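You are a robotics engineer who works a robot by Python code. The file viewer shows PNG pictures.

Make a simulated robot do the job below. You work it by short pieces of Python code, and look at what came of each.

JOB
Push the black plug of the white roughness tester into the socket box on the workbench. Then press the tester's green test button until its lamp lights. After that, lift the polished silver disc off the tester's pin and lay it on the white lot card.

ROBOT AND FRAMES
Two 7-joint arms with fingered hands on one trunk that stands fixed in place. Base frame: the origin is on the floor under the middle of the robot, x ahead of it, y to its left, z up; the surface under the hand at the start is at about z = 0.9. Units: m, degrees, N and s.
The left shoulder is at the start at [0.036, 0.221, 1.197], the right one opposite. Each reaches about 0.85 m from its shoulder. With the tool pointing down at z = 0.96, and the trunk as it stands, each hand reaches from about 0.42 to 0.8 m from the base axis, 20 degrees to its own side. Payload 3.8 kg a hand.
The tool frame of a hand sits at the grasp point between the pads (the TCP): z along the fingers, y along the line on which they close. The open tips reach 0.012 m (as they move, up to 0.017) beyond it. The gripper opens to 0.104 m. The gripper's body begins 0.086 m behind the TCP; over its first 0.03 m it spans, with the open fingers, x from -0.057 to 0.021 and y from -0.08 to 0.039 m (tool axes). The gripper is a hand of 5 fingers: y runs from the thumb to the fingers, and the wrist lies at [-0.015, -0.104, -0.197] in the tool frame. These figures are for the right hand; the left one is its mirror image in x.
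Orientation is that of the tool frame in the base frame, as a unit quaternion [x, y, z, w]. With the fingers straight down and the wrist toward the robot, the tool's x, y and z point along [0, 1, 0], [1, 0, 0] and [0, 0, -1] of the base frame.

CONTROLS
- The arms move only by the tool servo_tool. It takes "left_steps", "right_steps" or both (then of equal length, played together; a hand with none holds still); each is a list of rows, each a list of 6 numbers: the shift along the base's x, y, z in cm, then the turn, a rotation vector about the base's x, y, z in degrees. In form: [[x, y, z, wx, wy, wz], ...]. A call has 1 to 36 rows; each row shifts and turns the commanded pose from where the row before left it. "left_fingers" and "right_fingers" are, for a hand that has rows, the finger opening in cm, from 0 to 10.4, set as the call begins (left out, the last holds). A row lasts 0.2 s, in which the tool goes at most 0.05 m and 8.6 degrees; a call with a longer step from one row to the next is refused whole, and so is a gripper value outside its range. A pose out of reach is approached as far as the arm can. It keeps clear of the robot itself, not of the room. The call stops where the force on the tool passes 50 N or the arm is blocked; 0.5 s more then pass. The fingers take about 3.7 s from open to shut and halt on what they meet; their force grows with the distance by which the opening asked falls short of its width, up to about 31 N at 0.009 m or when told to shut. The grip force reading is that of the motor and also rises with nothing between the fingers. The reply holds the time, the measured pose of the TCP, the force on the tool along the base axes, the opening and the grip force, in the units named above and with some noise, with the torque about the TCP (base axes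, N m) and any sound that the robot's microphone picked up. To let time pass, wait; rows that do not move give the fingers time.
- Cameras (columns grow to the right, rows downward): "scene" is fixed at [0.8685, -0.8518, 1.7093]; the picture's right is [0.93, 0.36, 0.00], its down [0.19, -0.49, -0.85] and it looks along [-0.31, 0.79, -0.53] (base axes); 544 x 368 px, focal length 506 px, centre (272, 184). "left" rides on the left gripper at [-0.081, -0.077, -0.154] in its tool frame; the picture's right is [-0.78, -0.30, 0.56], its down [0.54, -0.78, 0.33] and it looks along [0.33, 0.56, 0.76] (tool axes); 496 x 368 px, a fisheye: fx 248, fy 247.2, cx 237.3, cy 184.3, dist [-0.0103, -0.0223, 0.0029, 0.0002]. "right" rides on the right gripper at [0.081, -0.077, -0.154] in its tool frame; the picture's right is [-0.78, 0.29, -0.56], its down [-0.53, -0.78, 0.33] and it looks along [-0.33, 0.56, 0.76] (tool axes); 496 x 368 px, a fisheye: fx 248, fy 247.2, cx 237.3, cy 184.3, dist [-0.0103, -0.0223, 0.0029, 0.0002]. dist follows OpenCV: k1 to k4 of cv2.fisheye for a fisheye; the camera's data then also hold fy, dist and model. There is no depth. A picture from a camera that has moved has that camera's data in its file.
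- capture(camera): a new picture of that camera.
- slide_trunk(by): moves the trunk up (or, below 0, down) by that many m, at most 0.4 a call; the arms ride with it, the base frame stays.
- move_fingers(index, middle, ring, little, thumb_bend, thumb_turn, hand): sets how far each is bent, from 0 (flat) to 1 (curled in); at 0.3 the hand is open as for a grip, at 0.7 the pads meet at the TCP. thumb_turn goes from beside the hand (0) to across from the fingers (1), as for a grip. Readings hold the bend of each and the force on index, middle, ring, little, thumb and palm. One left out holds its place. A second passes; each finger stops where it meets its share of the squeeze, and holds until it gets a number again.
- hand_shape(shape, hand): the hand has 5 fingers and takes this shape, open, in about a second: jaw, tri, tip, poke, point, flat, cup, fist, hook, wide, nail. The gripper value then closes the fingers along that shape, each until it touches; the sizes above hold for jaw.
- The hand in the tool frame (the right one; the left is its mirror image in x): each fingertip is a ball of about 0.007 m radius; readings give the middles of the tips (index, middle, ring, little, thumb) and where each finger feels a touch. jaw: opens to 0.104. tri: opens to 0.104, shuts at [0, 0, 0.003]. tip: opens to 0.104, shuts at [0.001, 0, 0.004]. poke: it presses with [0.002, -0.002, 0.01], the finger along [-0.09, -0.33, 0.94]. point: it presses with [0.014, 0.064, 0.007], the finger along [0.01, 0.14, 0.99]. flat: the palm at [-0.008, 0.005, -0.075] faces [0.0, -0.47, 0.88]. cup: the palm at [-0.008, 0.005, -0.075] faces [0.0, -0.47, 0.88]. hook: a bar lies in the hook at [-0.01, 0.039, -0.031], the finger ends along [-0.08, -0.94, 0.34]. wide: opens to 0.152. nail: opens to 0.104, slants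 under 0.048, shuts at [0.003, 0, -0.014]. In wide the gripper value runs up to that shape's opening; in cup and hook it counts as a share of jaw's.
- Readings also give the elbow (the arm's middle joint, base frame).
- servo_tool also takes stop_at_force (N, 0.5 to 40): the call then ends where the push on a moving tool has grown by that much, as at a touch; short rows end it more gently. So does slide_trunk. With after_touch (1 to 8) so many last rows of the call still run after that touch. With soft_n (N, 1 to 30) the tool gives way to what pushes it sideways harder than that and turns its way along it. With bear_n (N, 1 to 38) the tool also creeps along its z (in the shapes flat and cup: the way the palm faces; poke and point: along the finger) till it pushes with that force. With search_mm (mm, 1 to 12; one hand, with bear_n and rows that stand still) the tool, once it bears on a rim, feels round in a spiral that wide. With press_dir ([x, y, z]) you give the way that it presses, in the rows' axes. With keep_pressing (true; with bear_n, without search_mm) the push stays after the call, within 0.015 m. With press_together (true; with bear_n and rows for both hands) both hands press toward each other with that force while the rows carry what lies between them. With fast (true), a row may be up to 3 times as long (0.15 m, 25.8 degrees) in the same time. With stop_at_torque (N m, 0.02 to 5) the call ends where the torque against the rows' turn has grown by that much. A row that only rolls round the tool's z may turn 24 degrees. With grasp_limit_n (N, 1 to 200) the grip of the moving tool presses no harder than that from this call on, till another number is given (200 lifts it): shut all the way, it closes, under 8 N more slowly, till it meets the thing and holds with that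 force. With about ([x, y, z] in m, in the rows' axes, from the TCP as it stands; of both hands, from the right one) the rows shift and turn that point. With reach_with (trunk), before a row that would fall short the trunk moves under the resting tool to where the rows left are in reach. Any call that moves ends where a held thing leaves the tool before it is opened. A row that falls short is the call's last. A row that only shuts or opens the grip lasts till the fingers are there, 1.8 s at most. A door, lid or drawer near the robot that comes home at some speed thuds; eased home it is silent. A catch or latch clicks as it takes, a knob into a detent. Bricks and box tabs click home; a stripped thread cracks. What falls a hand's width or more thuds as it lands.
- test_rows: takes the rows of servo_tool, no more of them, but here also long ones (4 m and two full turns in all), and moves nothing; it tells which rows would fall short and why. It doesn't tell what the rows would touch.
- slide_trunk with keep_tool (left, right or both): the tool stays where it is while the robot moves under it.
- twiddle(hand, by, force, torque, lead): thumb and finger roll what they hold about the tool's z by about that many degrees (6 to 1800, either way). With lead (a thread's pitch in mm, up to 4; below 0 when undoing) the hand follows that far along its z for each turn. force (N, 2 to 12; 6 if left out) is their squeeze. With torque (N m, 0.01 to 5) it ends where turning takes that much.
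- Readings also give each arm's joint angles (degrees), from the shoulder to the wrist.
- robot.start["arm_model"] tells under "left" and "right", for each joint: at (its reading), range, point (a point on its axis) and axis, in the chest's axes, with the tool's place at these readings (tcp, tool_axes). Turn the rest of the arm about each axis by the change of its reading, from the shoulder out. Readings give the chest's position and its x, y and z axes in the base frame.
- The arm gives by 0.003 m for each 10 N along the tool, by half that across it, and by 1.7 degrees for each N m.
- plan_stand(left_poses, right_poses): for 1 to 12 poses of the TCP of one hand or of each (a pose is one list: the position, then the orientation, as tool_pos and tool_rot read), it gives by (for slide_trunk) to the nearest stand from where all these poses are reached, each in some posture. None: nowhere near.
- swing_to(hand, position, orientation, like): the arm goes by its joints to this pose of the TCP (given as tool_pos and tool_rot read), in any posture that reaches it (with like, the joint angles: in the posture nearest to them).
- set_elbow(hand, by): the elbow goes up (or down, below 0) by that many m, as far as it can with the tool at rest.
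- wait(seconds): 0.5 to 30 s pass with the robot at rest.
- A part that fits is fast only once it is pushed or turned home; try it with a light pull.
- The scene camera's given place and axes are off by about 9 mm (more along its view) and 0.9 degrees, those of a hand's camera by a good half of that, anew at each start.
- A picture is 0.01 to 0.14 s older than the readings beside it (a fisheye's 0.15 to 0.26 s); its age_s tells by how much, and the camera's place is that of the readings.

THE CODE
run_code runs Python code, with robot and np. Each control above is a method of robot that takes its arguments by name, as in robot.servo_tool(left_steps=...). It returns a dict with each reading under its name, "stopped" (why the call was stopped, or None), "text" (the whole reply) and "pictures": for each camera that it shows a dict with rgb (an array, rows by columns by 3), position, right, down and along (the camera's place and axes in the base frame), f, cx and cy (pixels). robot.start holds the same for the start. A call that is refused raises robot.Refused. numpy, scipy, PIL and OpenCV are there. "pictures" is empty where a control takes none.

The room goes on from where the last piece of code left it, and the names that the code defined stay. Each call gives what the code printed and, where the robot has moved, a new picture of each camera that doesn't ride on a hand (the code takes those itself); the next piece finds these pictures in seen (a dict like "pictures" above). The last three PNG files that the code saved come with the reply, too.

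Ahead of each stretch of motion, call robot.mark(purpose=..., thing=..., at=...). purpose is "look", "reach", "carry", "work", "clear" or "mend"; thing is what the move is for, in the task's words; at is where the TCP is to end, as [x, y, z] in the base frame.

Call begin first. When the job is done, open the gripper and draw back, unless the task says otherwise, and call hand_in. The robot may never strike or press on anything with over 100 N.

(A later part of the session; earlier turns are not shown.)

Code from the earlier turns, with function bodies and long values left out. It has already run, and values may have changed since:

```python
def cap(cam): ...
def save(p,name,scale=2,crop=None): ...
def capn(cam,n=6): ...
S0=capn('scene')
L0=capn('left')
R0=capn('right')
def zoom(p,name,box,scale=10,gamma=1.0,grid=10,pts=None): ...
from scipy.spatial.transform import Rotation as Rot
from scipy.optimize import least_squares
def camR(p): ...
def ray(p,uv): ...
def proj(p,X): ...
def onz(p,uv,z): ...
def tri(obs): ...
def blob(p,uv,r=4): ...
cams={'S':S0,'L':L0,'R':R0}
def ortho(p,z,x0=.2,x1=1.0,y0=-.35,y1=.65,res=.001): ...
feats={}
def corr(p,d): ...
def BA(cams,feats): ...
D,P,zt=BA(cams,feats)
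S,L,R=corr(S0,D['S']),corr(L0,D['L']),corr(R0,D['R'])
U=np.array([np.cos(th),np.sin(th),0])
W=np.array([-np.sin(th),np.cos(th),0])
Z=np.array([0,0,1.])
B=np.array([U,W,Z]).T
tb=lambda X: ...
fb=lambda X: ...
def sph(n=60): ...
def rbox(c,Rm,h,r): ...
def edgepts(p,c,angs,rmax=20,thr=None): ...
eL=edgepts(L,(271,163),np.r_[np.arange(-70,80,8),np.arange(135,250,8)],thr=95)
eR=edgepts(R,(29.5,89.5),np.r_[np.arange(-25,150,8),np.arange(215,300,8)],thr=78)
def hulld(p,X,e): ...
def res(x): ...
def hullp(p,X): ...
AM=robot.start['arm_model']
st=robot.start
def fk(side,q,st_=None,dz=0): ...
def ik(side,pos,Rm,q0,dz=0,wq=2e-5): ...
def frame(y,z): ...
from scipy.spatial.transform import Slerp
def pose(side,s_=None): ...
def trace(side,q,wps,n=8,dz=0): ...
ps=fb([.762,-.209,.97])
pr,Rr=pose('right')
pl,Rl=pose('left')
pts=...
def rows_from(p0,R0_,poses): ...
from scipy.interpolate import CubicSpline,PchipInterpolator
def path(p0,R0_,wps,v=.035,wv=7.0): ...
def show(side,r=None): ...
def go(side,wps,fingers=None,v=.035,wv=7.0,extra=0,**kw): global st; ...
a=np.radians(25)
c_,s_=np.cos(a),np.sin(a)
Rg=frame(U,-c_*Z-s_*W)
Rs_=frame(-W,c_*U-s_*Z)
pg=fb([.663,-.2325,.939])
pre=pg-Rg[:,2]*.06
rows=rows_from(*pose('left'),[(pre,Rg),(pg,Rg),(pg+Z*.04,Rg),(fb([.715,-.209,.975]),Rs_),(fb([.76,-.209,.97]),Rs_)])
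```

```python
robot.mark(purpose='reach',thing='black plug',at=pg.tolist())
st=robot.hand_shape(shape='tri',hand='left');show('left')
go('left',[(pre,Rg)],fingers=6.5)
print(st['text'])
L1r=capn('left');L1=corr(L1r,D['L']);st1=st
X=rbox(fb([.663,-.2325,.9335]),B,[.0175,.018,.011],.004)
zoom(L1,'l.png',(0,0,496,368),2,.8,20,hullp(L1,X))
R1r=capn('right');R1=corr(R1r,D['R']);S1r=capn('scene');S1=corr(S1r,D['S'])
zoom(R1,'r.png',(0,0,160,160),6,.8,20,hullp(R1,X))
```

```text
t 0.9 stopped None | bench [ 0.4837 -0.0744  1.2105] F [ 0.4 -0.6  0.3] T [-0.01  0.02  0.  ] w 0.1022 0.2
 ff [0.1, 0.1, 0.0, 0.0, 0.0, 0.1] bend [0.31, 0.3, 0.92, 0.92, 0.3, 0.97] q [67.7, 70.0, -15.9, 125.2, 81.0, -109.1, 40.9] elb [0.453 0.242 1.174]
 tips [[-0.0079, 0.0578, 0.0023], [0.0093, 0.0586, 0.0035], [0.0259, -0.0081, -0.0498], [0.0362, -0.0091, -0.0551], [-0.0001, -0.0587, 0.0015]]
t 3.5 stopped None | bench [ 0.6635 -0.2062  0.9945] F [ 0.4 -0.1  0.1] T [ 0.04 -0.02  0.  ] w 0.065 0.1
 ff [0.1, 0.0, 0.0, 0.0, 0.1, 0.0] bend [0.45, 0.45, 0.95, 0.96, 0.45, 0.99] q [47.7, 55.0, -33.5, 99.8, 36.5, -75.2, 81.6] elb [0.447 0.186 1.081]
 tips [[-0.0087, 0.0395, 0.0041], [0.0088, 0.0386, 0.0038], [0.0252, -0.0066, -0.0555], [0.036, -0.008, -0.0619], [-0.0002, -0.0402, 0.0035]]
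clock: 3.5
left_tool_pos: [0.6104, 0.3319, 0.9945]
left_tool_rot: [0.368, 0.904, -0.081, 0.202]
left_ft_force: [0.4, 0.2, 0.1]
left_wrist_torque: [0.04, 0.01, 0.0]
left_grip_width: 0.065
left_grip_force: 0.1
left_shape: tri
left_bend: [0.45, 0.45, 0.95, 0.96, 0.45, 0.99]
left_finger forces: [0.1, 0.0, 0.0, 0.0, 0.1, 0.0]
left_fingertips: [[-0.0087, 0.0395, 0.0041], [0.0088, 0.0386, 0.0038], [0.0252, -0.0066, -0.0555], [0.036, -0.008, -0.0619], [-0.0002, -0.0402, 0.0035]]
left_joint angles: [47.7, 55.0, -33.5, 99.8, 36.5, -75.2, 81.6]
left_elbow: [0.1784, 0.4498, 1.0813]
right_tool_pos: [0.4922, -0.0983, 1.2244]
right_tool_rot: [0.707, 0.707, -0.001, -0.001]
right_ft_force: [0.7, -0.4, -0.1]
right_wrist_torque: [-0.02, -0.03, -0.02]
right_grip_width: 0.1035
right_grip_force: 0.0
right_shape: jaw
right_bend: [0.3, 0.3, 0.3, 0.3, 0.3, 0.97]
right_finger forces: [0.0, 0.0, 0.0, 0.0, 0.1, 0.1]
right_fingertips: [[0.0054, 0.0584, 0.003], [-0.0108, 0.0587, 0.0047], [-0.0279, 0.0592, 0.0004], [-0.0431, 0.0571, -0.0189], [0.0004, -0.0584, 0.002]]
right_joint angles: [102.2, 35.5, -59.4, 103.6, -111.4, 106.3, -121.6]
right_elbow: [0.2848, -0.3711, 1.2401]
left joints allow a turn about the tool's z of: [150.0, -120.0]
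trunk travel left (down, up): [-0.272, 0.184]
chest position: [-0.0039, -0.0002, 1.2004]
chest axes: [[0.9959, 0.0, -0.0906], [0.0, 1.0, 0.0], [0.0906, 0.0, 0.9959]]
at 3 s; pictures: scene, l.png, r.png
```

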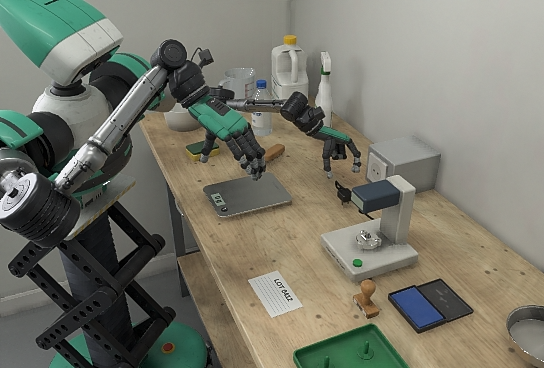

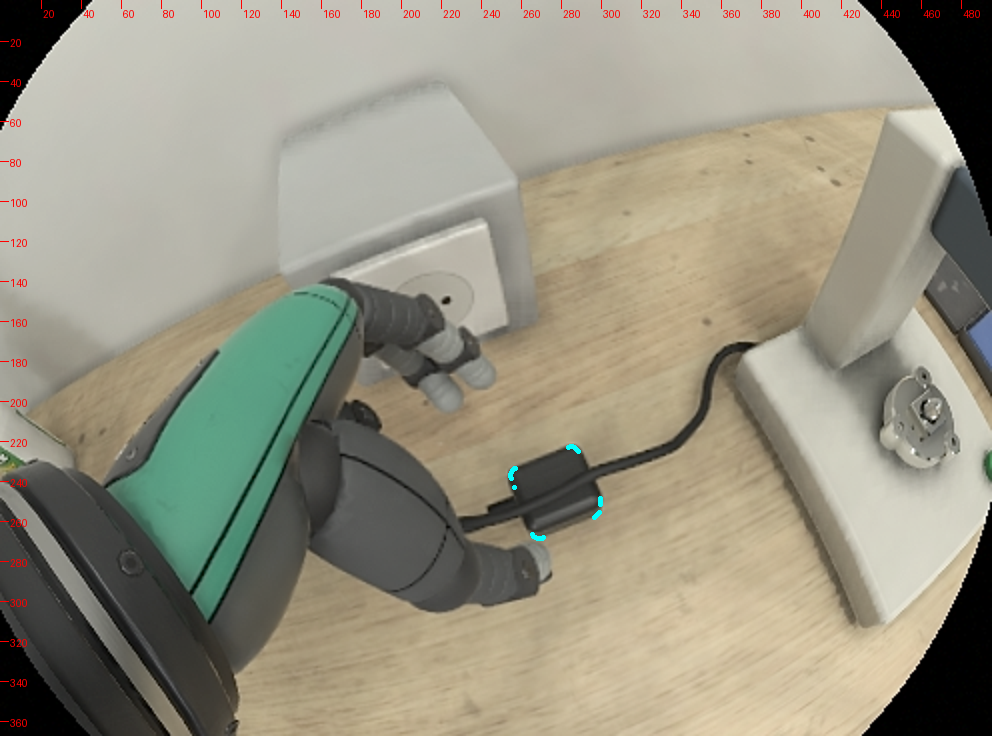

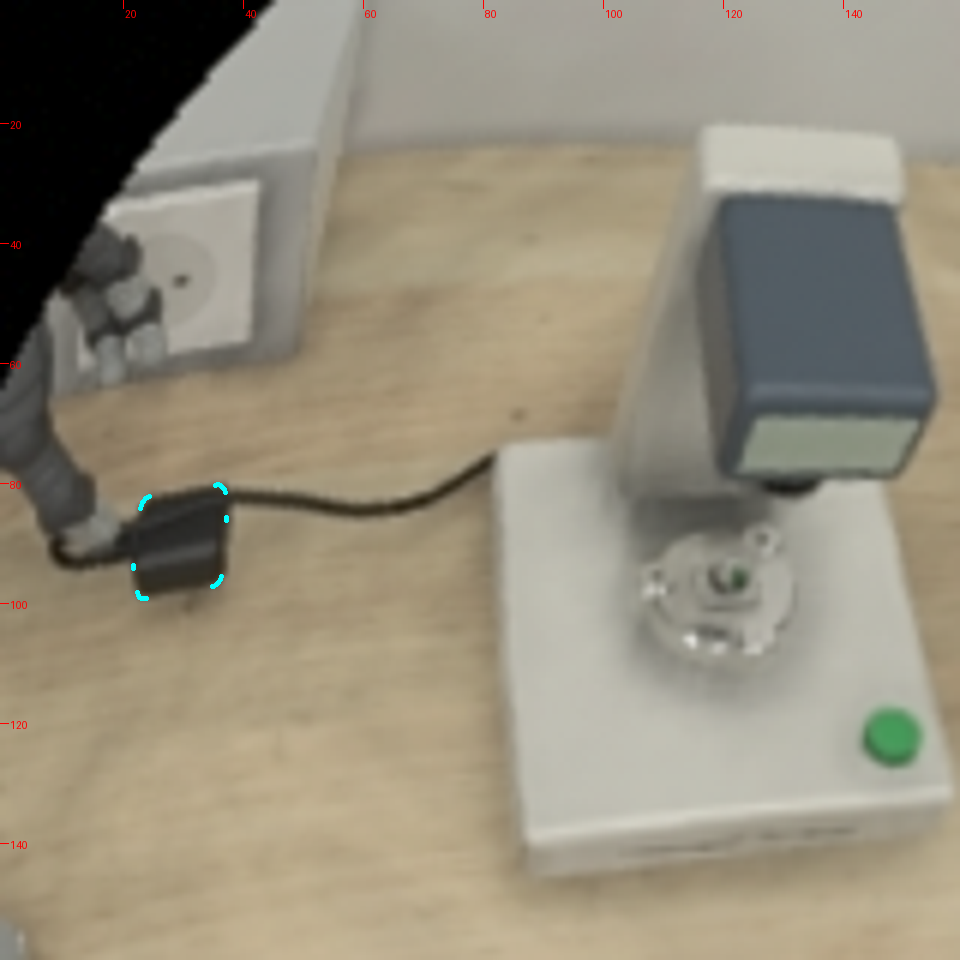

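```python
zoom(L1,'l.png',(235,205,315,285),12,.5,10,hullp(L1,X))
zoom(L1,'l2.png',(130,30,280,200),6,1.2,10,proj(L1,np.array([P['hL'],P['hR'],fb([0.7749,-0.2488,1.0092]),fb([0.7843,-0.2712,1.0229])])))
zoom(L1,'l3.png',(425,170,496,245),13,1,10,proj(L1,np.array([[0.73,0.1194,0.9664]])))
print(proj(L1,P['k5']),blob(L1,(353,160.5)),proj(L1,P['hR']),blob(L1,(223,150)))
```

```text
[[353.8778 162.0266]] (np.float64(353.01), np.float64(160.53)) [[224.8851 150.7588]] (np.float64(222.59), np.float64(149.96))
at 3 s; pictures: l.png, l2.png, l3.png
```

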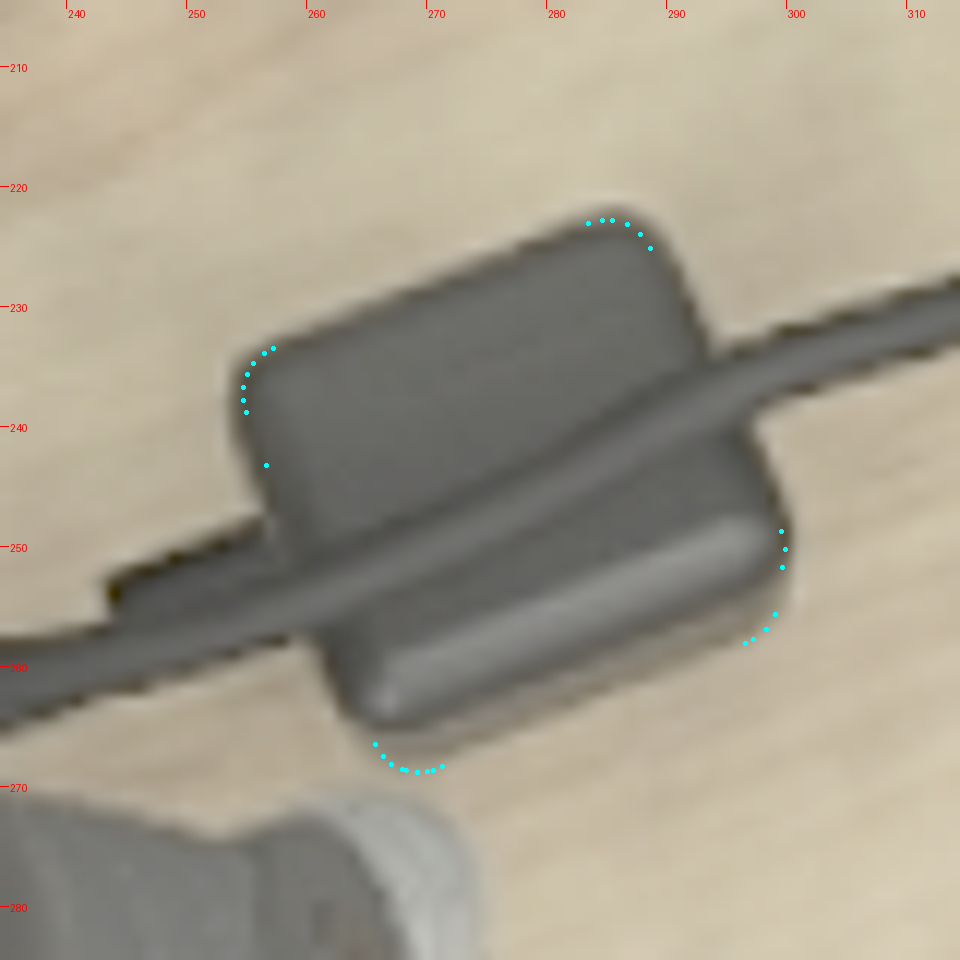

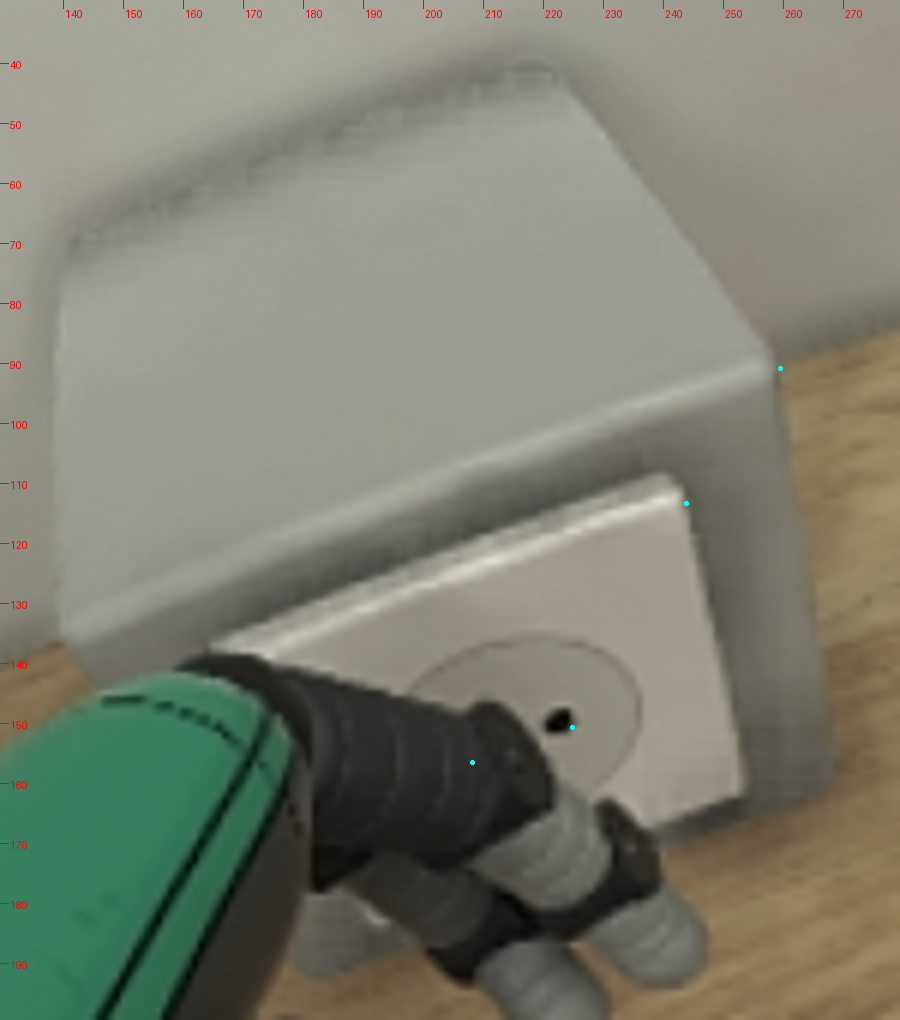

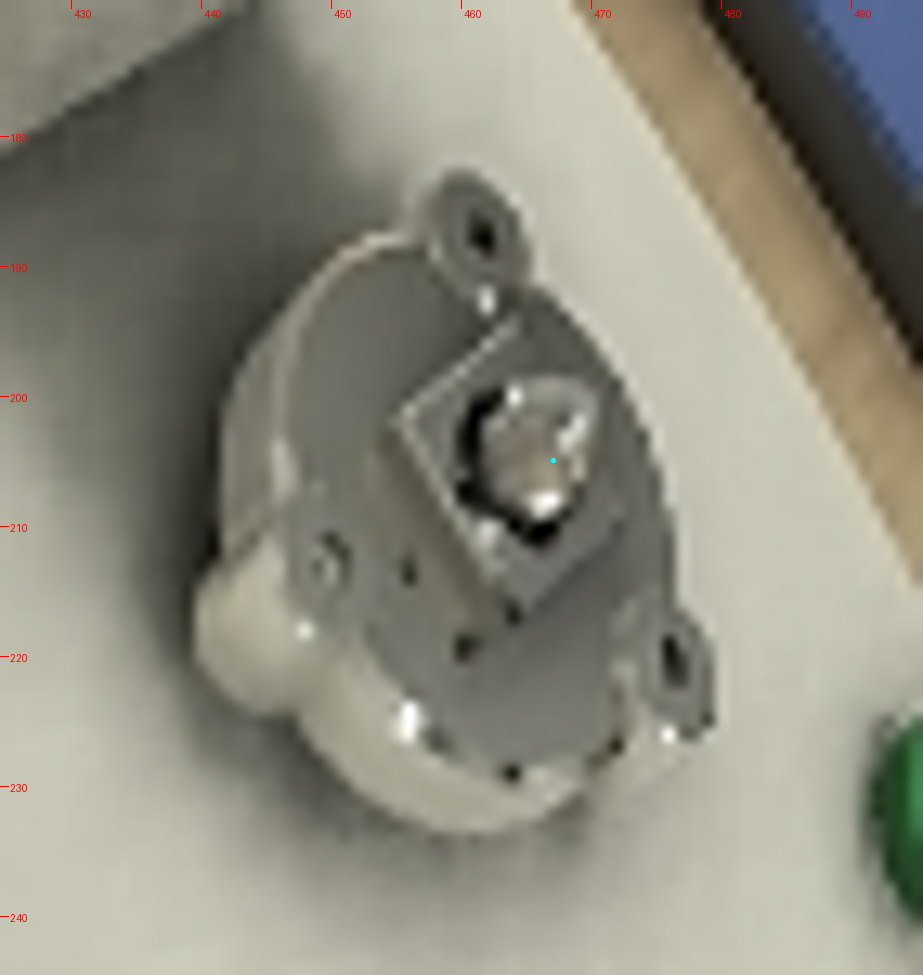

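```python
cams['L1']=L1r
feats['k5'][0]['L1']=(353.01,160.53);feats['hR'][0]['L1']=(222.6,149.7)
feats['pTR']=(dict(S=(385.5,165.5),R=(42.6,31),L=(216,139.5),L1=(243.4,112.3)),False,.7)
feats['pBR']=(dict(R=(41.3,56.3),L=(235.2,153.3),L1=(254,161.8)),False,.6)
feats['k7']=(dict(R=blob(R0,(163,49)),L1=blob(L1,(418,91))),True,.4)
feats['k8']=(dict(R=blob(R0,(169,36)),L1=blob(L1,(404.5,68.5))),True,.4)
feats['colTBL']=(dict(S=(397.5,174.5),L=(249.5,55.5),R=(116.5,20.5),L1=(444,56.5)),False,1.2)
feats['lugB']=(dict(R=(127,89.3),L1=(461.6,187.5)),False,.5)
feats['lugL']=(dict(R=(109,96),L1=(449.8,213)),False,.7)
feats['lugF']=(dict(R=(125.5,104.8),L1=(476.3,220.3)),False,.7)
D,P,zt=BA(cams,feats)
S,L,R,L1=corr(S0,D['S']),corr(L0,D['L']),corr(R0,D['R']),corr(L1r,D['L'])
for n in ('hL','hR','pTR','pBR','btn','lugB','lugL','lugF'): print(n,tb(P[n]))
p,Rm=pose('left');print(proj(L1,p+np.array(st['left_fingertips'])@Rm.T))
eL1=edgepts(L1,(277,245),np.r_[np.arange(190,320,6),np.arange(0,20,6),np.arange(128,145,6)],rmax=35,thr=95)
eL1=np.r_[eL1,[(272,267.5),(283,263),(295,258)]]
eS=edgepts(S,(344,194.5),np.r_[np.arange(125,215,8),[75,85,95],np.arange(285,320,8)],thr=70)
def res(x):
    X=rbox(fb(x[:3]),B@Rot.from_rotvec(x[3:6]).as_matrix(),x[6:9],x[9])
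    return np.r_[hulld(S,X,eS),hulld(L,X,eL),hulld(R,X,eR),hulld(L1,X,eL1),x[3:5]*50]
s=least_squares(res,np.r_[.663,-.2325,.9335,0,0,0,.018,.018,.011,.004],x_scale=.01,loss='soft_l1',f_scale=.3)
print(s.x,np.degrees(s.x[3:6]),s.cost);plugfit=s.x
for uv in [(341.8,204.5),(347.5,203)]: print(tb(onz(S,uv,zt)))
```

```text
cost 23.13453164717524 87 zt 0.9045970346672294 0.0026571163636470944
S [ 0.0045 -0.0019  0.0052] [-0.4177 -0.262  -0.194 ]
L [-0.0034 -0.0014 -0.001 ] [ 0.1785 -0.3491  0.6788]
R [-0.0018  0.0047  0.0011] [ 0.2259 -0.3032 -0.1902]
k0 [0.5314 0.0189 0.9045] [0.0019 0.0015 0.0027] {'S': [-0.1, -0.1], 'R': [0.0, -0.1], 'L': [0.1, -0.1]}
k1 [ 0.4926 -0.0261  0.9045] [0.0019 0.0016 0.0027] {'S': [-0.1, -0.1], 'R': [0.0, 0.0], 'L': [-0.0, -0.1]}
k2 [ 0.684  -0.1102  0.9046] [0.0023 0.0019 0.0027] {'S': [0.2, -0.1], 'R': [0.0, 0.0], 'L': [0.2, 0.1]}
k3 [ 0.7579 -0.0813  0.9046] [0.0025 0.0019 0.0027] {'S': [0.1, -0.1], 'R': [0.0, -0.0], 'L': [0.1, 0.0]}
k4 [ 0.5417 -0.1295  0.9044] [0.0021 0.0019 0.0027] {'S': [0.2, -0.2], 'R': [0.0, 0.1], 'L': [0.2, -0.1]}
k5 [0.783  0.2684 0.9046] [0.0023 0.0012 0.0027] {'R': [0.0, 0.1], 'L': [-0.3, -0.1], 'L1': [0.0, 0.1]}
c0 [ 0.5007 -0.0647  0.9046] [0.002  0.0017 0.0027] {'S': [-0.2, 0.0], 'R': [-0.0, -0.2], 'L': [0.1, 0.0]}
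c1 [ 0.5523 -0.0088  0.9047] [0.002  0.0016 0.0027] {'S': [-0.0, 0.4], 'R': [0.1, -0.2], 'L': [-0.0, 0.4]}
c2 [ 0.6445 -0.0952  0.9047] [0.0023 0.0019 0.0027] {'S': [0.4, 0.2], 'R': [-0.1, 0.3], 'L': [0.0, 0.3]}
c3 [ 0.5941 -0.1499  0.9047] [0.0023 0.002  0.0027] {'S': [-0.4, 0.5], 'R': [-0.1, -0.3], 'L': [-0.3, 0.2]}
btn [0.7274 0.0392 0.9477] [0.0023 0.0016 0.0027] {'S': [-0.1, 0.0], 'L': [-0.2, -0.0], 'R': [0.0, 0.1]}
dTL [0.6851 0.1093 1.0868] [0.0021 0.0014 0.0024] {'S': [-0.0, -0.4], 'R': [0.4, 0.2], 'L': [-0.1, 0.5]}
dTR [0.7189 0.0765 1.086 ] [0.0022 0.0015 0.0024] {'S': [0.1, 0.4], 'R': [-0.7, 0.0], 'L': [0.1, -0.8]}
dBR [0.7194 0.0772 1.0621] [0.0022 0.0015 0.0025] {'S': [-0.3, 0.4], 'R': [-0.1, 0.0], 'L': [-0.4, -0.3]}
dBL [0.6851 0.1096 1.0631] [0.0021 0.0014 0.0025] {'S': [-0.1, -0.3], 'R': [0.3, 0.2], 'L': [-0.2, 0.3]}
bFL [0.6171 0.117  0.9377] [0.0023 0.0017 0.0033] {'S': [-0.0, -0.3], 'L': [-0.3, 0.2], 'R': [0.4, 0.3]}
bFR [0.7278 0.0092 0.9379] [0.0026 0.002  0.0031] {'S': [0.4, -0.2], 'L': [-0.1, -0.2], 'R': [-0.1, 0.6]}
hL [0.6814 0.419  0.97  ] [0.0024 0.0028 0.0035] {'S': [-0.0, 0.1], 'R': [-0.0, -0.1]}
hR [0.6945 0.4053 0.9704] [0.0024 0.0022 0.0034] {'S': [-0.0, 0.1], 'R': [-0.1, -0.1], 'L1': [0.0, -0.0]}
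stamp [ 0.7704 -0.0503  0.9667] [0.0026 0.002  0.0029] {'S': [0.3, -0.2], 'L': [0.2, 0.1], 'R': [0.0, 0.2]}
pTR [0.718  0.3838 1.0105] [0.0027 0.002  0.0032] {'S': [0.0, 0.3], 'R': [-0.4, 0.3], 'L': [0.0, -0.6], 'L1': [-0.2, -0.1]}
pBR [0.7168 0.3833 0.9314] [0.0035 0.0025 0.0051] {'R': [-0.6, -0.0], 'L': [1.1, 0.4], 'L1': [0.0, -0.6]}
k7 [1.0112 0.1653 0.9046] [0.0036 0.0017 0.0027] {'R': [0.1, -0.1], 'L1': [-0.1, 0.1]}
k8 [1.0878 0.1914 0.9046] [0.0041 0.0017 0.0027] {'R': [0.1, -0.2], 'L1': [-0.1, 0.2]}
colTBL [0.7699 0.2087 1.0928] [0.0029 0.0017 0.0024] {'S': [-0.0, 0.0], 'L': [-0.3, 0.1], 'R': [0.1, 0.2], 'L1': [0.1, -0.0]}
lugB [0.7571 0.1238 0.9586] [0.0024 0.0015 0.0026] {'R': [-0.0, 0.1], 'L1': [0.0, -0.0]}
lugL [0.7165 0.1426 0.9579] [0.0024 0.0017 0.0029] {'R': [0.1, -0.2], 'L1': [-0.0, 0.1]}
lugF [0.7194 0.0999 0.9607] [0.0024 0.0018 0.0028] {'R': [-0.0, 0.0], 'L1': [0.0, -0.0]}
hL [ 0.7755 -0.1964  0.97  ]
hR [ 0.7747 -0.2153  0.9704]
pTR [ 0.7757 -0.2472  1.0105]
pBR [ 0.7745 -0.2466  0.9314]
btn [ 0.5352 -0.4941  0.9477]
lugB [ 0.6166 -0.4565  0.9586]
lugL [ 0.6018 -0.4143  0.9579]
lugF [ 0.5732 -0.4461  0.9607]
[[239.3307 189.092 ]
 [223.9505 200.6276]
 [168.1429 244.8216]
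 [150.8928 251.8668]
 [263.8605 281.5186]]
[ 0.6638 -0.231   0.9345 -0.0017 -0.0003 -0.0115  0.0178  0.0201  0.0126  0.0062] [-0.0962 -0.0157 -0.6604] 9.71941404461502
[ 0.6564 -0.23    0.9046]
[ 0.6748 -0.2301  0.9046]
at 3 s; pictures: none, as the robot has not moved
```

```python
pg=fb([.664,-.2297,.9388])
robot.mark(purpose='reach',thing='black plug',at=pg.tolist())
go('left',[(pg,Rg)],fingers=4.8,v=.018)
L2r=capn('left');L2=corr(L2r,D['L']);st2=st
x=plugfit;X=rbox(fb(x[:3]),B@Rot.from_rotvec(x[3:6]).as_matrix(),x[6:9],x[9])
def tips(side):
    p,Rm=pose(side);return p+np.array(st[side+'_fingertips'])@Rm.T
print(tb(tips('left')))
zoom(L2,'l.png',(170,80,330,280),5,.6,10,np.r_[hullp(L2,X),proj(L2,np.array([P['hL'],P['hR']])),proj(L2,tips('left'))])
R2=corr(capn('right'),D['R']);S2=corr(capn('scene'),D['S'])
zoom(R2,'r.png',(0,50,70,120),12,.6,10,proj(R2,tips('left')));zoom(S2,'s.png',(310,160,380,215),14,.6,10,proj(S2,tips('left')))
```

```text
t 4.8 stopped None | bench [ 0.6653 -0.2322  0.9391] F [ 0.4  1.1 -0.8] T [ 0.02  0.01 -0.02] w 0.0471 0.0
 ff [0.1, 0.1, 0.0, 0.1, 0.1, 0.1] bend [0.52, 0.52, 0.95, 0.96, 0.52, 1.0] q [45.5, 49.4, -36.7, 93.7, 30.2, -69.6, 83.1] elb [0.439 0.169 1.058]
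 tips [[-0.0096, 0.031, 0.0035], [0.008, 0.031, 0.0047], [0.0252, -0.0066, -0.0555], [0.0371, -0.0077, -0.0612], [-0.0001, -0.0327, 0.0024]]
[[ 0.6963 -0.2424  0.9401]
 [ 0.6963 -0.227   0.9315]
 [ 0.6587 -0.1858  0.9786]
 [ 0.6576 -0.1726  0.9787]
 [ 0.6326 -0.2333  0.9369]]
at 5 s; pictures: scene, l.png, r.png, s.png
```

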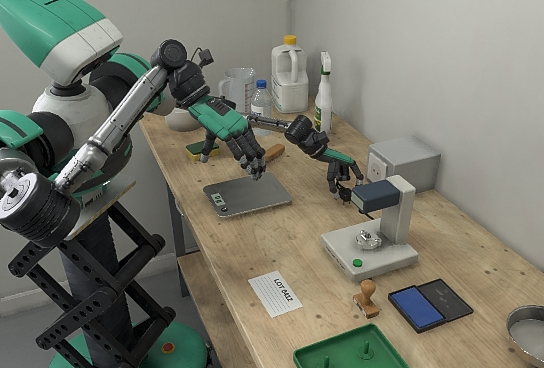

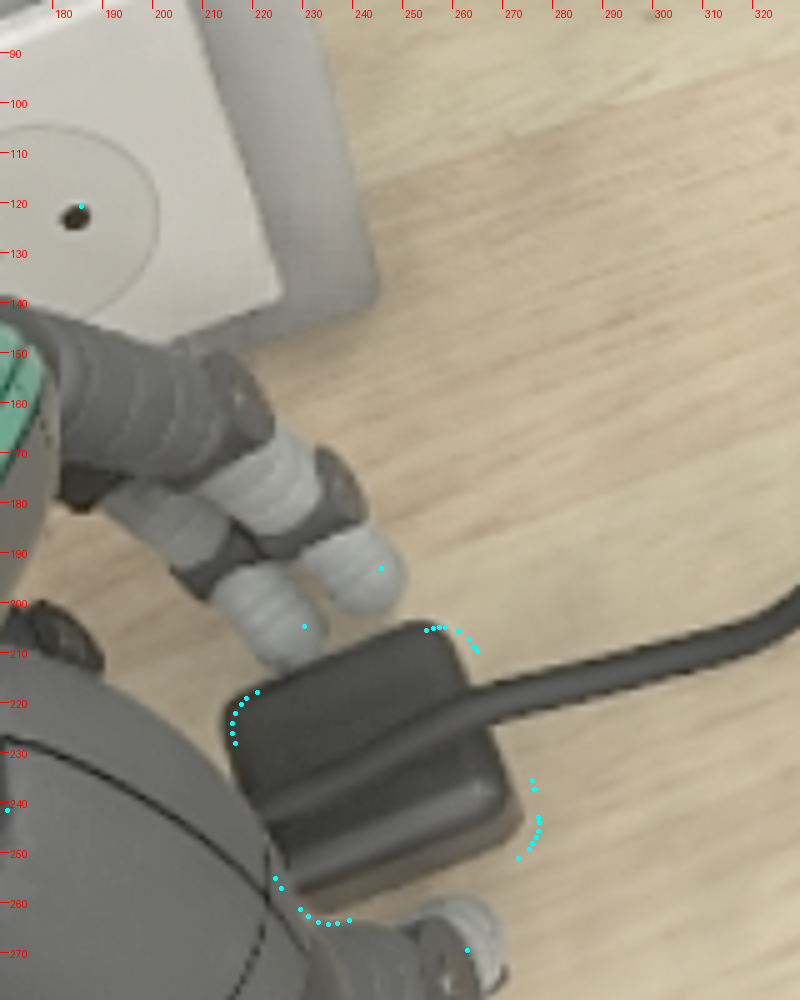

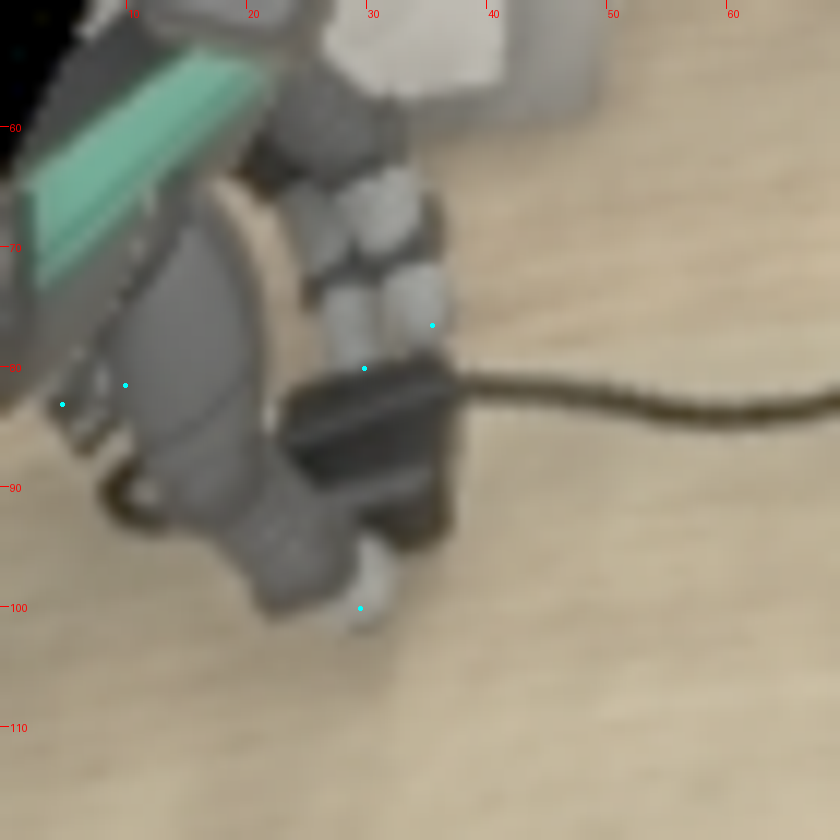

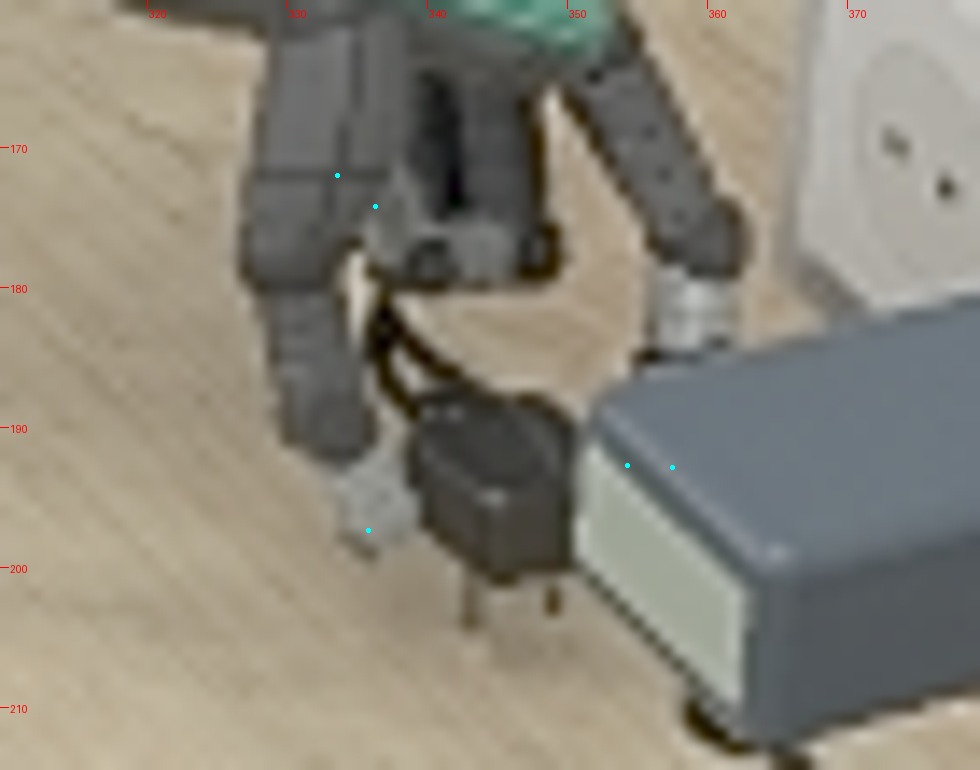

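```python
zoom(L2,'l.png',(205,160,295,285),8,.5,10)
zoom(S1,'s.png',(310,160,380,215),14,.6,10)
for uv in [(343,204.3),(349,203)]: print(tb(onz(S2,uv,zt)))
print(blob(S2,(377.1,172.9),2),blob(S,(377.1,172.9),2),blob(S1,(377.1,172.9),2))
print(st['text'])
```

```text
[ 0.6599 -0.2305  0.9046]
[ 0.6786 -0.2318  0.9046]
(np.float64(377.02), np.float64(172.93)) (np.float64(377.0), np.float64(172.91)) (np.float64(377.03), np.float64(172.92))
clock: 4.8
left_tool_pos: [0.6303, 0.3151, 0.9391]
left_tool_rot: [0.368, 0.904, -0.081, 0.202]
left_ft_force: [-0.5, 1.0, -0.8]
left_wrist_torque: [0.01, 0.02, -0.02]
left_grip_width: 0.0471
left_grip_force: 0.0
left_shape: tri
left_bend: [0.52, 0.52, 0.95, 0.96, 0.52, 1.0]
left_finger forces: [0.1, 0.1, 0.0, 0.1, 0.1, 0.1]
left_fingertips: [[-0.0096, 0.031, 0.0035], [0.008, 0.031, 0.0047], [0.0252, -0.0066, -0.0555], [0.0371, -0.0077, -0.0612], [-0.0001, -0.0327, 0.0024]]
left_joint angles: [45.5, 49.4, -36.7, 93.7, 30.2, -69.6, 83.1]
left_elbow: [0.1845, 0.4325, 1.0584]
right_tool_pos: [0.4921, -0.0982, 1.2244]
right_tool_rot: [0.707, 0.707, -0.001, -0.001]
right_ft_force: [0.3, 0.0, 0.1]
right_wrist_torque: [0.05, 0.03, 0.03]
right_grip_width: 0.1035
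right_grip_force: 0.0
right_shape: jaw
right_bend: [0.3, 0.3, 0.3, 0.3, 0.3, 0.97]
right_finger forces: [0.1, 0.0, 0.0, 0.0, 0.0, 0.0]
right_fingertips: [[0.0054, 0.0584, 0.003], [-0.0108, 0.0587, 0.0047], [-0.0279, 0.0592, 0.0004], [-0.0431, 0.0571, -0.0189], [0.0004, -0.0584, 0.002]]
right_joint angles: [102.1, 35.5, -59.4, 103.6, -111.4, 106.3, -121.6]
right_elbow: [0.2848, -0.3711, 1.2401]
left joints allow a turn about the tool's z of: [50.0, -100.0]
trunk travel left (down, up): [-0.272, 0.184]
chest position: [-0.004, -0.0001, 1.2004]
chest axes: [[0.9959, 0.0, -0.0906], [0.0, 1.0, -0.0001], [0.0906, 0.0001, 0.9959]]
at 5 s; pictures: l.png, s.png
```

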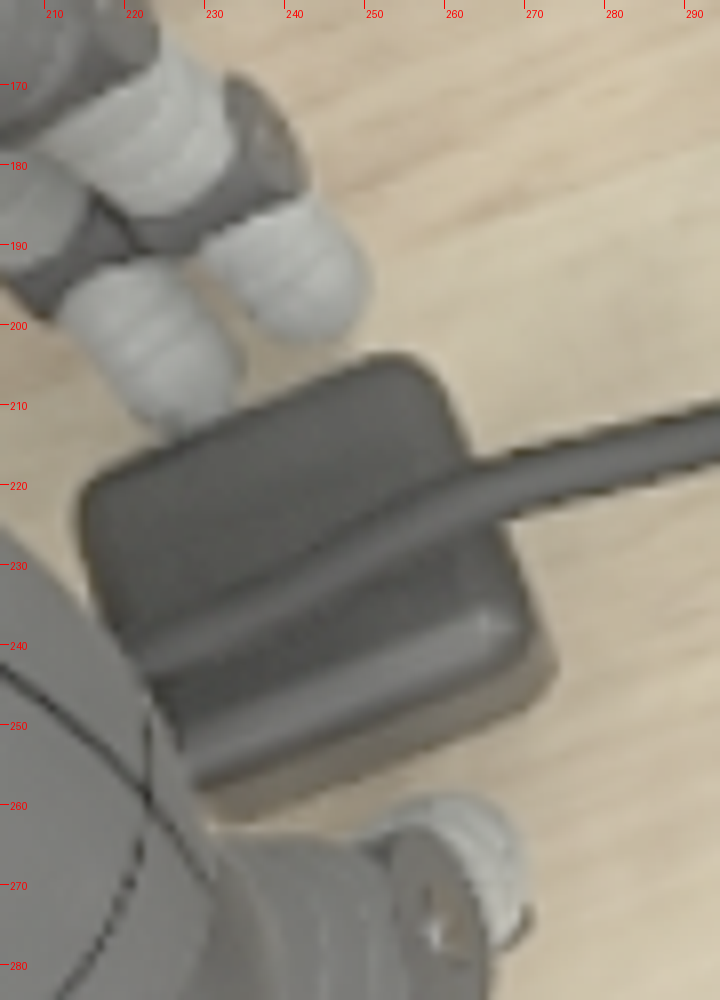

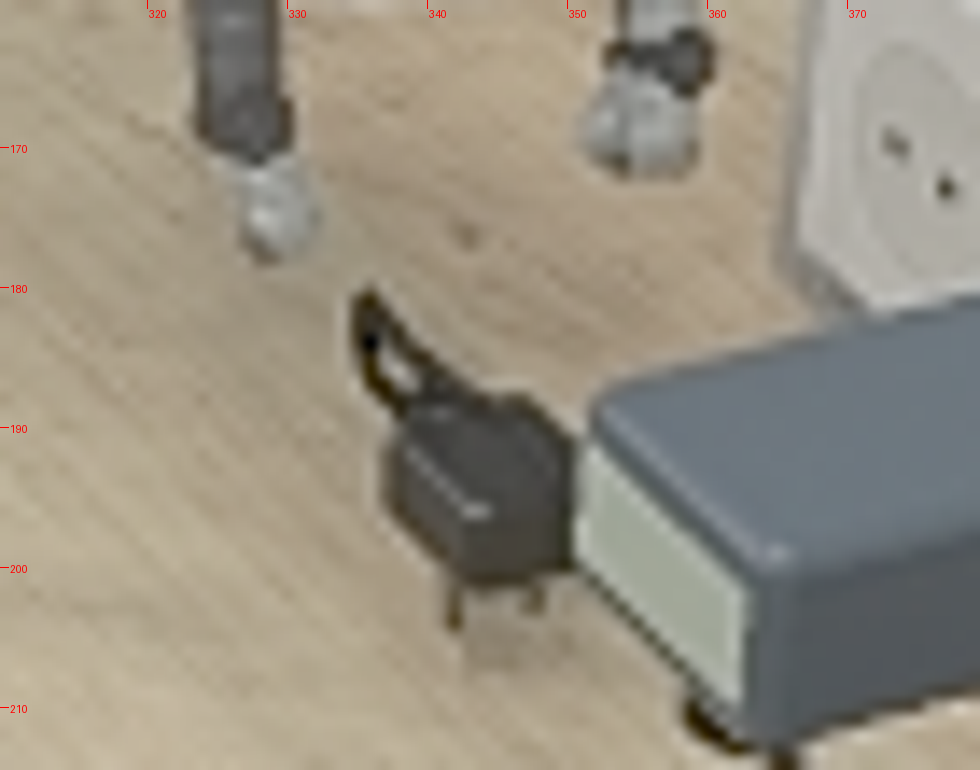

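```python
def step(side,d,n=1,fingers=None,extra=0,rot=None,**kw):
    global st
    row=np.r_[fb(d)*100/n,(fb(rot)/n if rot is not None else np.zeros(3))].tolist()
    if fingers is not None: kw[side+'_fingers']=fingers
    st=robot.servo_tool(**{side+'_steps':[row]*n+[[0]*6]*extra},**kw);show(side);return st
robot.mark(purpose='reach',thing='black plug',at=fb([.6673,-.2297,.939]).tolist())
step('left',[.002,.0022,0],1,fingers=0,extra=5)
L3r=capn('left');L3=corr(L3r,D['L']);st3=st
print(tb(tips('left')))
print([l for l in st['text'].split('\n') if not l.startswith('right')])
zoom(L3,'l.png',(205,160,295,285),8,.5,10)
R3=corr(capn('right'),D['R']);S3=corr(capn('scene'),D['S'])
zoom(R3,'r.png',(0,50,70,120),12,.6,10,proj(R3,tips('left')));zoom(S3,'s.png',(310,160,380,215),14,.6,10,proj(S3,tips('left')))
```

```text
t 6.5 stopped None | bench [ 0.6691 -0.2299  0.9372] F [ 0.8 -0.8 -0.1] T [ 0.    0.01 -0.01] w 0.0278 31.3
 ff [14.9, 13.8, 0.0, 0.1, 28.6, 0.0] bend [0.58, 0.59, 0.99, 1.0, 0.57, 1.0] q [45.3, 49.6, -36.5, 93.5, 30.3, -69.2, 82.8] elb [0.439 0.168 1.062]
 tips [[-0.008, 0.022, 0.0041], [0.01, 0.0226, 0.0043], [0.0239, -0.0068, -0.0622], [0.036, -0.0068, -0.0672], [-0.0007, -0.0225, 0.0028]]
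[[ 0.6911 -0.2389  0.9369]
 [ 0.6917 -0.2227  0.9291]
 [ 0.6623 -0.1818  0.9833]
 [ 0.6623 -0.1688  0.9827]
 [ 0.6466 -0.2317  0.9349]]
['clock: 6.5', 'left_tool_pos: [0.6313, 0.3194, 0.9372]', 'left_tool_rot: [0.368, 0.904, -0.081, 0.202]', 'left_ft_force: [1.1, 0.0, -0.1]', 'left_mean force: [0.27, 0.12, 0.3]', 'left_wrist_torque: [-0.01, 0.01, -0.01]', 'left_grip_width: 0.0278', 'left_grip_force: 31.3', 'left_shape: tri', 'left_bend: [0.58, 0.59, 0.99, 1.0, 0.57, 1.0]', 'left_finger forces: [14.9, 13.8, 0.0, 0.1, 28.6, 0.0]', 'left_fingertips: [[-0.008, 0.022, 0.0041], [0.01, 0.0226, 0.0043], [0.0239, -0.0068, -0.0622], [0.036, -0.0068, -0.0672], [-0.0007, -0.0225, 0.0028]]', 'left_touch: [[-0.0078, 0.0187, 0.004], [0.0097, 0.0187, 0.0045], -, -, [0.0, -0.0185, 0.0039]]', 'left_joint angles: [45.3, 49.6, -36.5, 93.5, 30.3, -69.2, 82.8]', 'left_elbow: [0.1852, 0.4318, 1.0616]', "left joints allow a turn about the tool's z of: [50.0, -100.0]", 'trunk travel left (down, up): [-0.272, 0.184]', 'chest position: [-0.0039, -0.0002, 1.2004]', 'chest axes: [[0.9959, 0.0, -0.0906], [0.0, 1.0, 0.0], [0.0906, 0.0, 0.9959]]']
at 6 s; pictures: scene, l.png, r.png, s.png
```

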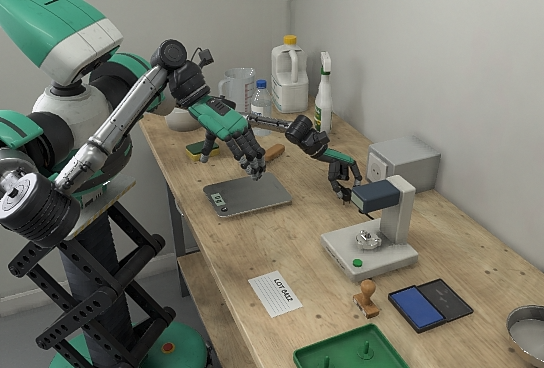

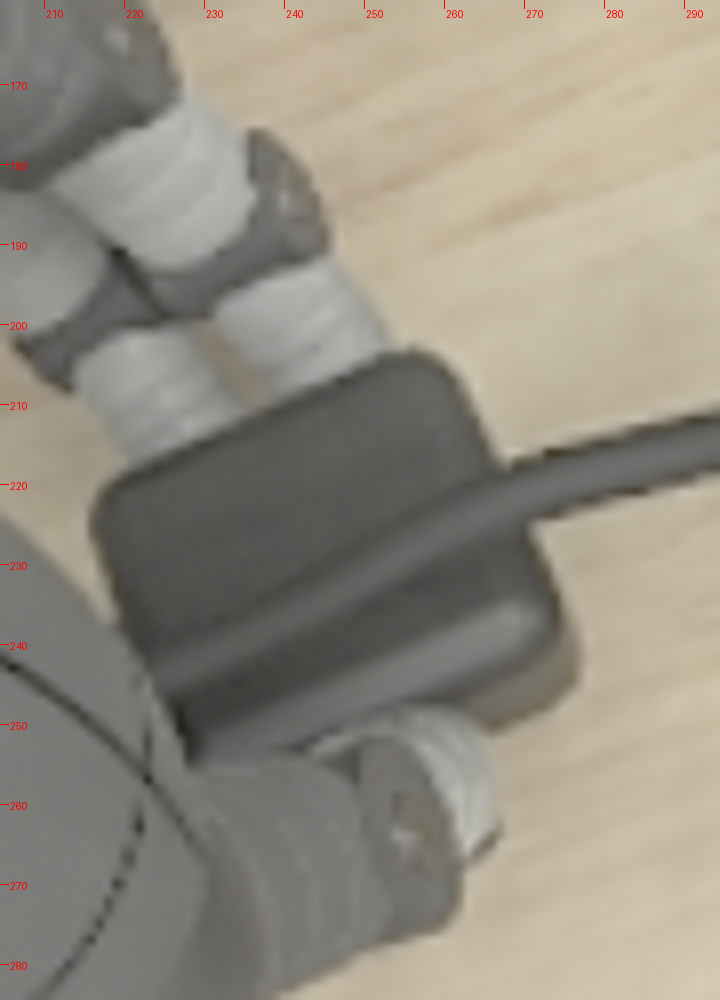

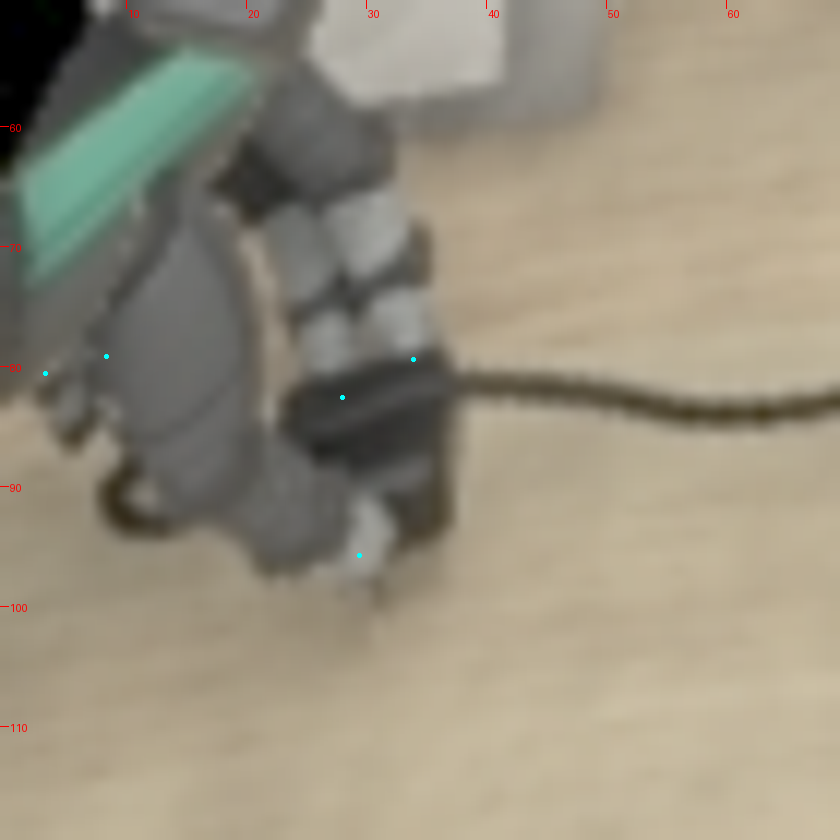

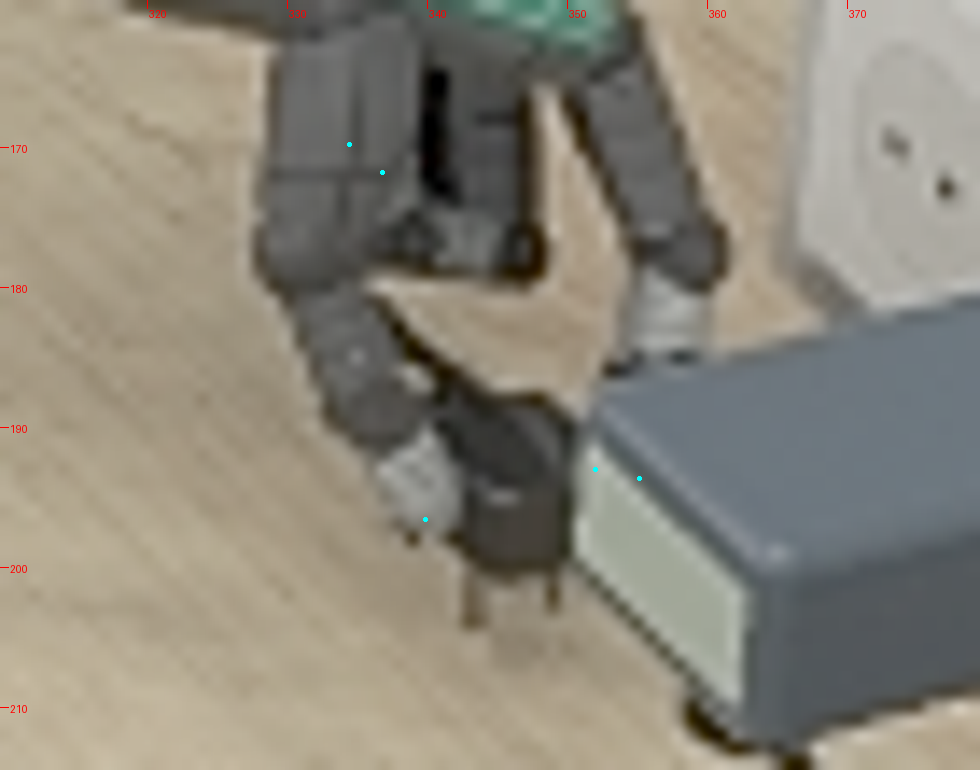

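```python
pp=np.array([cap('left')['position'] for _ in range(8)]);print('cam noise',pp.std(0))
p,Rm=pose('left')
pin_t=Rm.T@(fb([.6692,-.231,.9046])-p);print('pin in tool',pin_t)
sock=(P['hL']+P['hR'])/2;print(tb(sock))
ppre=sock-U*.015-Rs_@pin_t;print(tb(ppre))
sl=Slerp([0,1],Rot.from_matrix([Rm,Rs_]))
wps=[(p+Z*.03,sl(.04).as_matrix()),(fb([.685,-.218,.995]),sl(.55).as_matrix()),(ppre,Rs_)]
rows=path(p,Rm,wps);pp,RR=p.copy(),Rm.copy()
for r in rows:
    pp=pp+np.array(r[:3])/100;RR=Rot.from_rotvec(np.radians(r[3:])).as_matrix()@RR
    print(tb(pp).round(3),'cam',tb(pp+RR@(np.array([-.081,-.077,-.154])-.028*np.array([.33,.56,.76]))).round(3),'wr',tb(pp+RR@[.015,-.104,-.197]).round(3))
t=robot.test_rows(left_steps=rows)['text'];print(t)
if 'every row is in reach' in t:
    robot.mark(purpose='carry',thing='black plug',at=ppre.tolist())
    go('left',wps)
    L4r=capn('left');L4=corr(L4r,D['L']);st4=st
    R4=corr(capn('right'),D['R']);S4=corr(capn('scene'),D['S'])
    p,Rm=pose('left');pins=np.array([p+Rm@(pin_t+[0,s*.0095,0]) for s in (-1,1)]+[P['hL'],P['hR']])
    zoom(L4,'l.png',(170,130,350,310),5,.7,10,proj(L4,pins))
    zoom(R4,'r.png',(0,20,70,90),12,.6,10,proj(R4,pins));zoom(S4,'s.png',(335,145,395,195),16,.6,10,proj(S4,pins))
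```

```text
cam noise [0. 0. 0.]
pin in tool [0.0129 0.     0.03  ]
[ 0.7751 -0.2059  0.9702]
[ 0.7275 -0.2058  0.9712]
[ 0.669 -0.23   0.953] cam [ 0.572 -0.239  1.147] wr [ 0.563 -0.134  1.124]
[ 0.669 -0.23   0.969] cam [ 0.563 -0.243  1.159] wr [ 0.56  -0.137  1.14 ]
[ 0.67  -0.229  0.976] cam [ 0.548 -0.248  1.156] wr [ 0.554 -0.141  1.145]
[ 0.671 -0.228  0.982] cam [ 0.534 -0.251  1.15 ] wr [ 0.549 -0.144  1.149]
[ 0.672 -0.227  0.986] cam [ 0.522 -0.251  1.142] wr [ 0.545 -0.145  1.15 ]
[ 0.674 -0.225  0.99 ] cam [ 0.511 -0.248  1.132] wr [ 0.54  -0.146  1.15 ]
[ 0.677 -0.223  0.992] cam [ 0.501 -0.244  1.12 ] wr [ 0.537 -0.146  1.148]
[ 0.68  -0.221  0.994] cam [ 0.493 -0.237  1.106] wr [ 0.534 -0.145  1.144]
[ 0.682 -0.219  0.995] cam [ 0.487 -0.229  1.091] wr [ 0.531 -0.143  1.14 ]
[ 0.685 -0.218  0.995] cam [ 0.483 -0.219  1.076] wr [ 0.529 -0.14   1.134]
[ 0.689 -0.216  0.994] cam [ 0.482 -0.207  1.06 ] wr [ 0.528 -0.137  1.127]
[ 0.694 -0.215  0.993] cam [ 0.483 -0.194  1.043] wr [ 0.529 -0.133  1.12 ]
[ 0.699 -0.213  0.99 ] cam [ 0.487 -0.179  1.027] wr [ 0.532 -0.128  1.111]
[ 0.706 -0.211  0.987] cam [ 0.494 -0.164  1.01 ] wr [ 0.536 -0.122  1.101]
[ 0.712 -0.209  0.983] cam [ 0.504 -0.147  0.994] wr [ 0.541 -0.116  1.091]
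[ 0.72  -0.208  0.977] cam [ 0.516 -0.13   0.978] wr [ 0.547 -0.109  1.08 ]
[ 0.725 -0.206  0.973] cam [ 0.525 -0.119  0.968] wr [ 0.553 -0.104  1.072]
[ 0.727 -0.206  0.971] cam [ 0.53  -0.113  0.964] wr [ 0.555 -0.102  1.068]
every row is in reach
left fingertips at the last pose, as now bent (base frame): [[0.667, 0.363, 0.964], [0.673, 0.368, 0.98], [0.614, 0.349, 1.02], [0.615, 0.35, 1.033], [0.637, 0.395, 0.971]]
t 10.5 stopped None | bench [ 0.7243 -0.2047  0.9717] F [-1.  -3.  -1.2] T [-0.06  0.02  0.  ] w 0.0222 30.9
 ff [16.4, 16.2, 0.0, 0.0, 31.8, 0.0] bend [0.58, 0.58, 1.0, 1.0, 0.58, 1.0] q [57.3, 63.9, -64.2, 98.2, 6.2, -38.9, 1.3] elb [0.451 0.213 1.114]
 tips [[-0.0111, 0.0209, 0.0046], [0.0075, 0.0222, 0.0047], [0.0249, -0.0034, -0.0667], [0.0371, -0.0053, -0.0702], [-0.0004, -0.0226, 0.0032]]
at 11 s; pictures: scene, l.png, r.png, s.png
```

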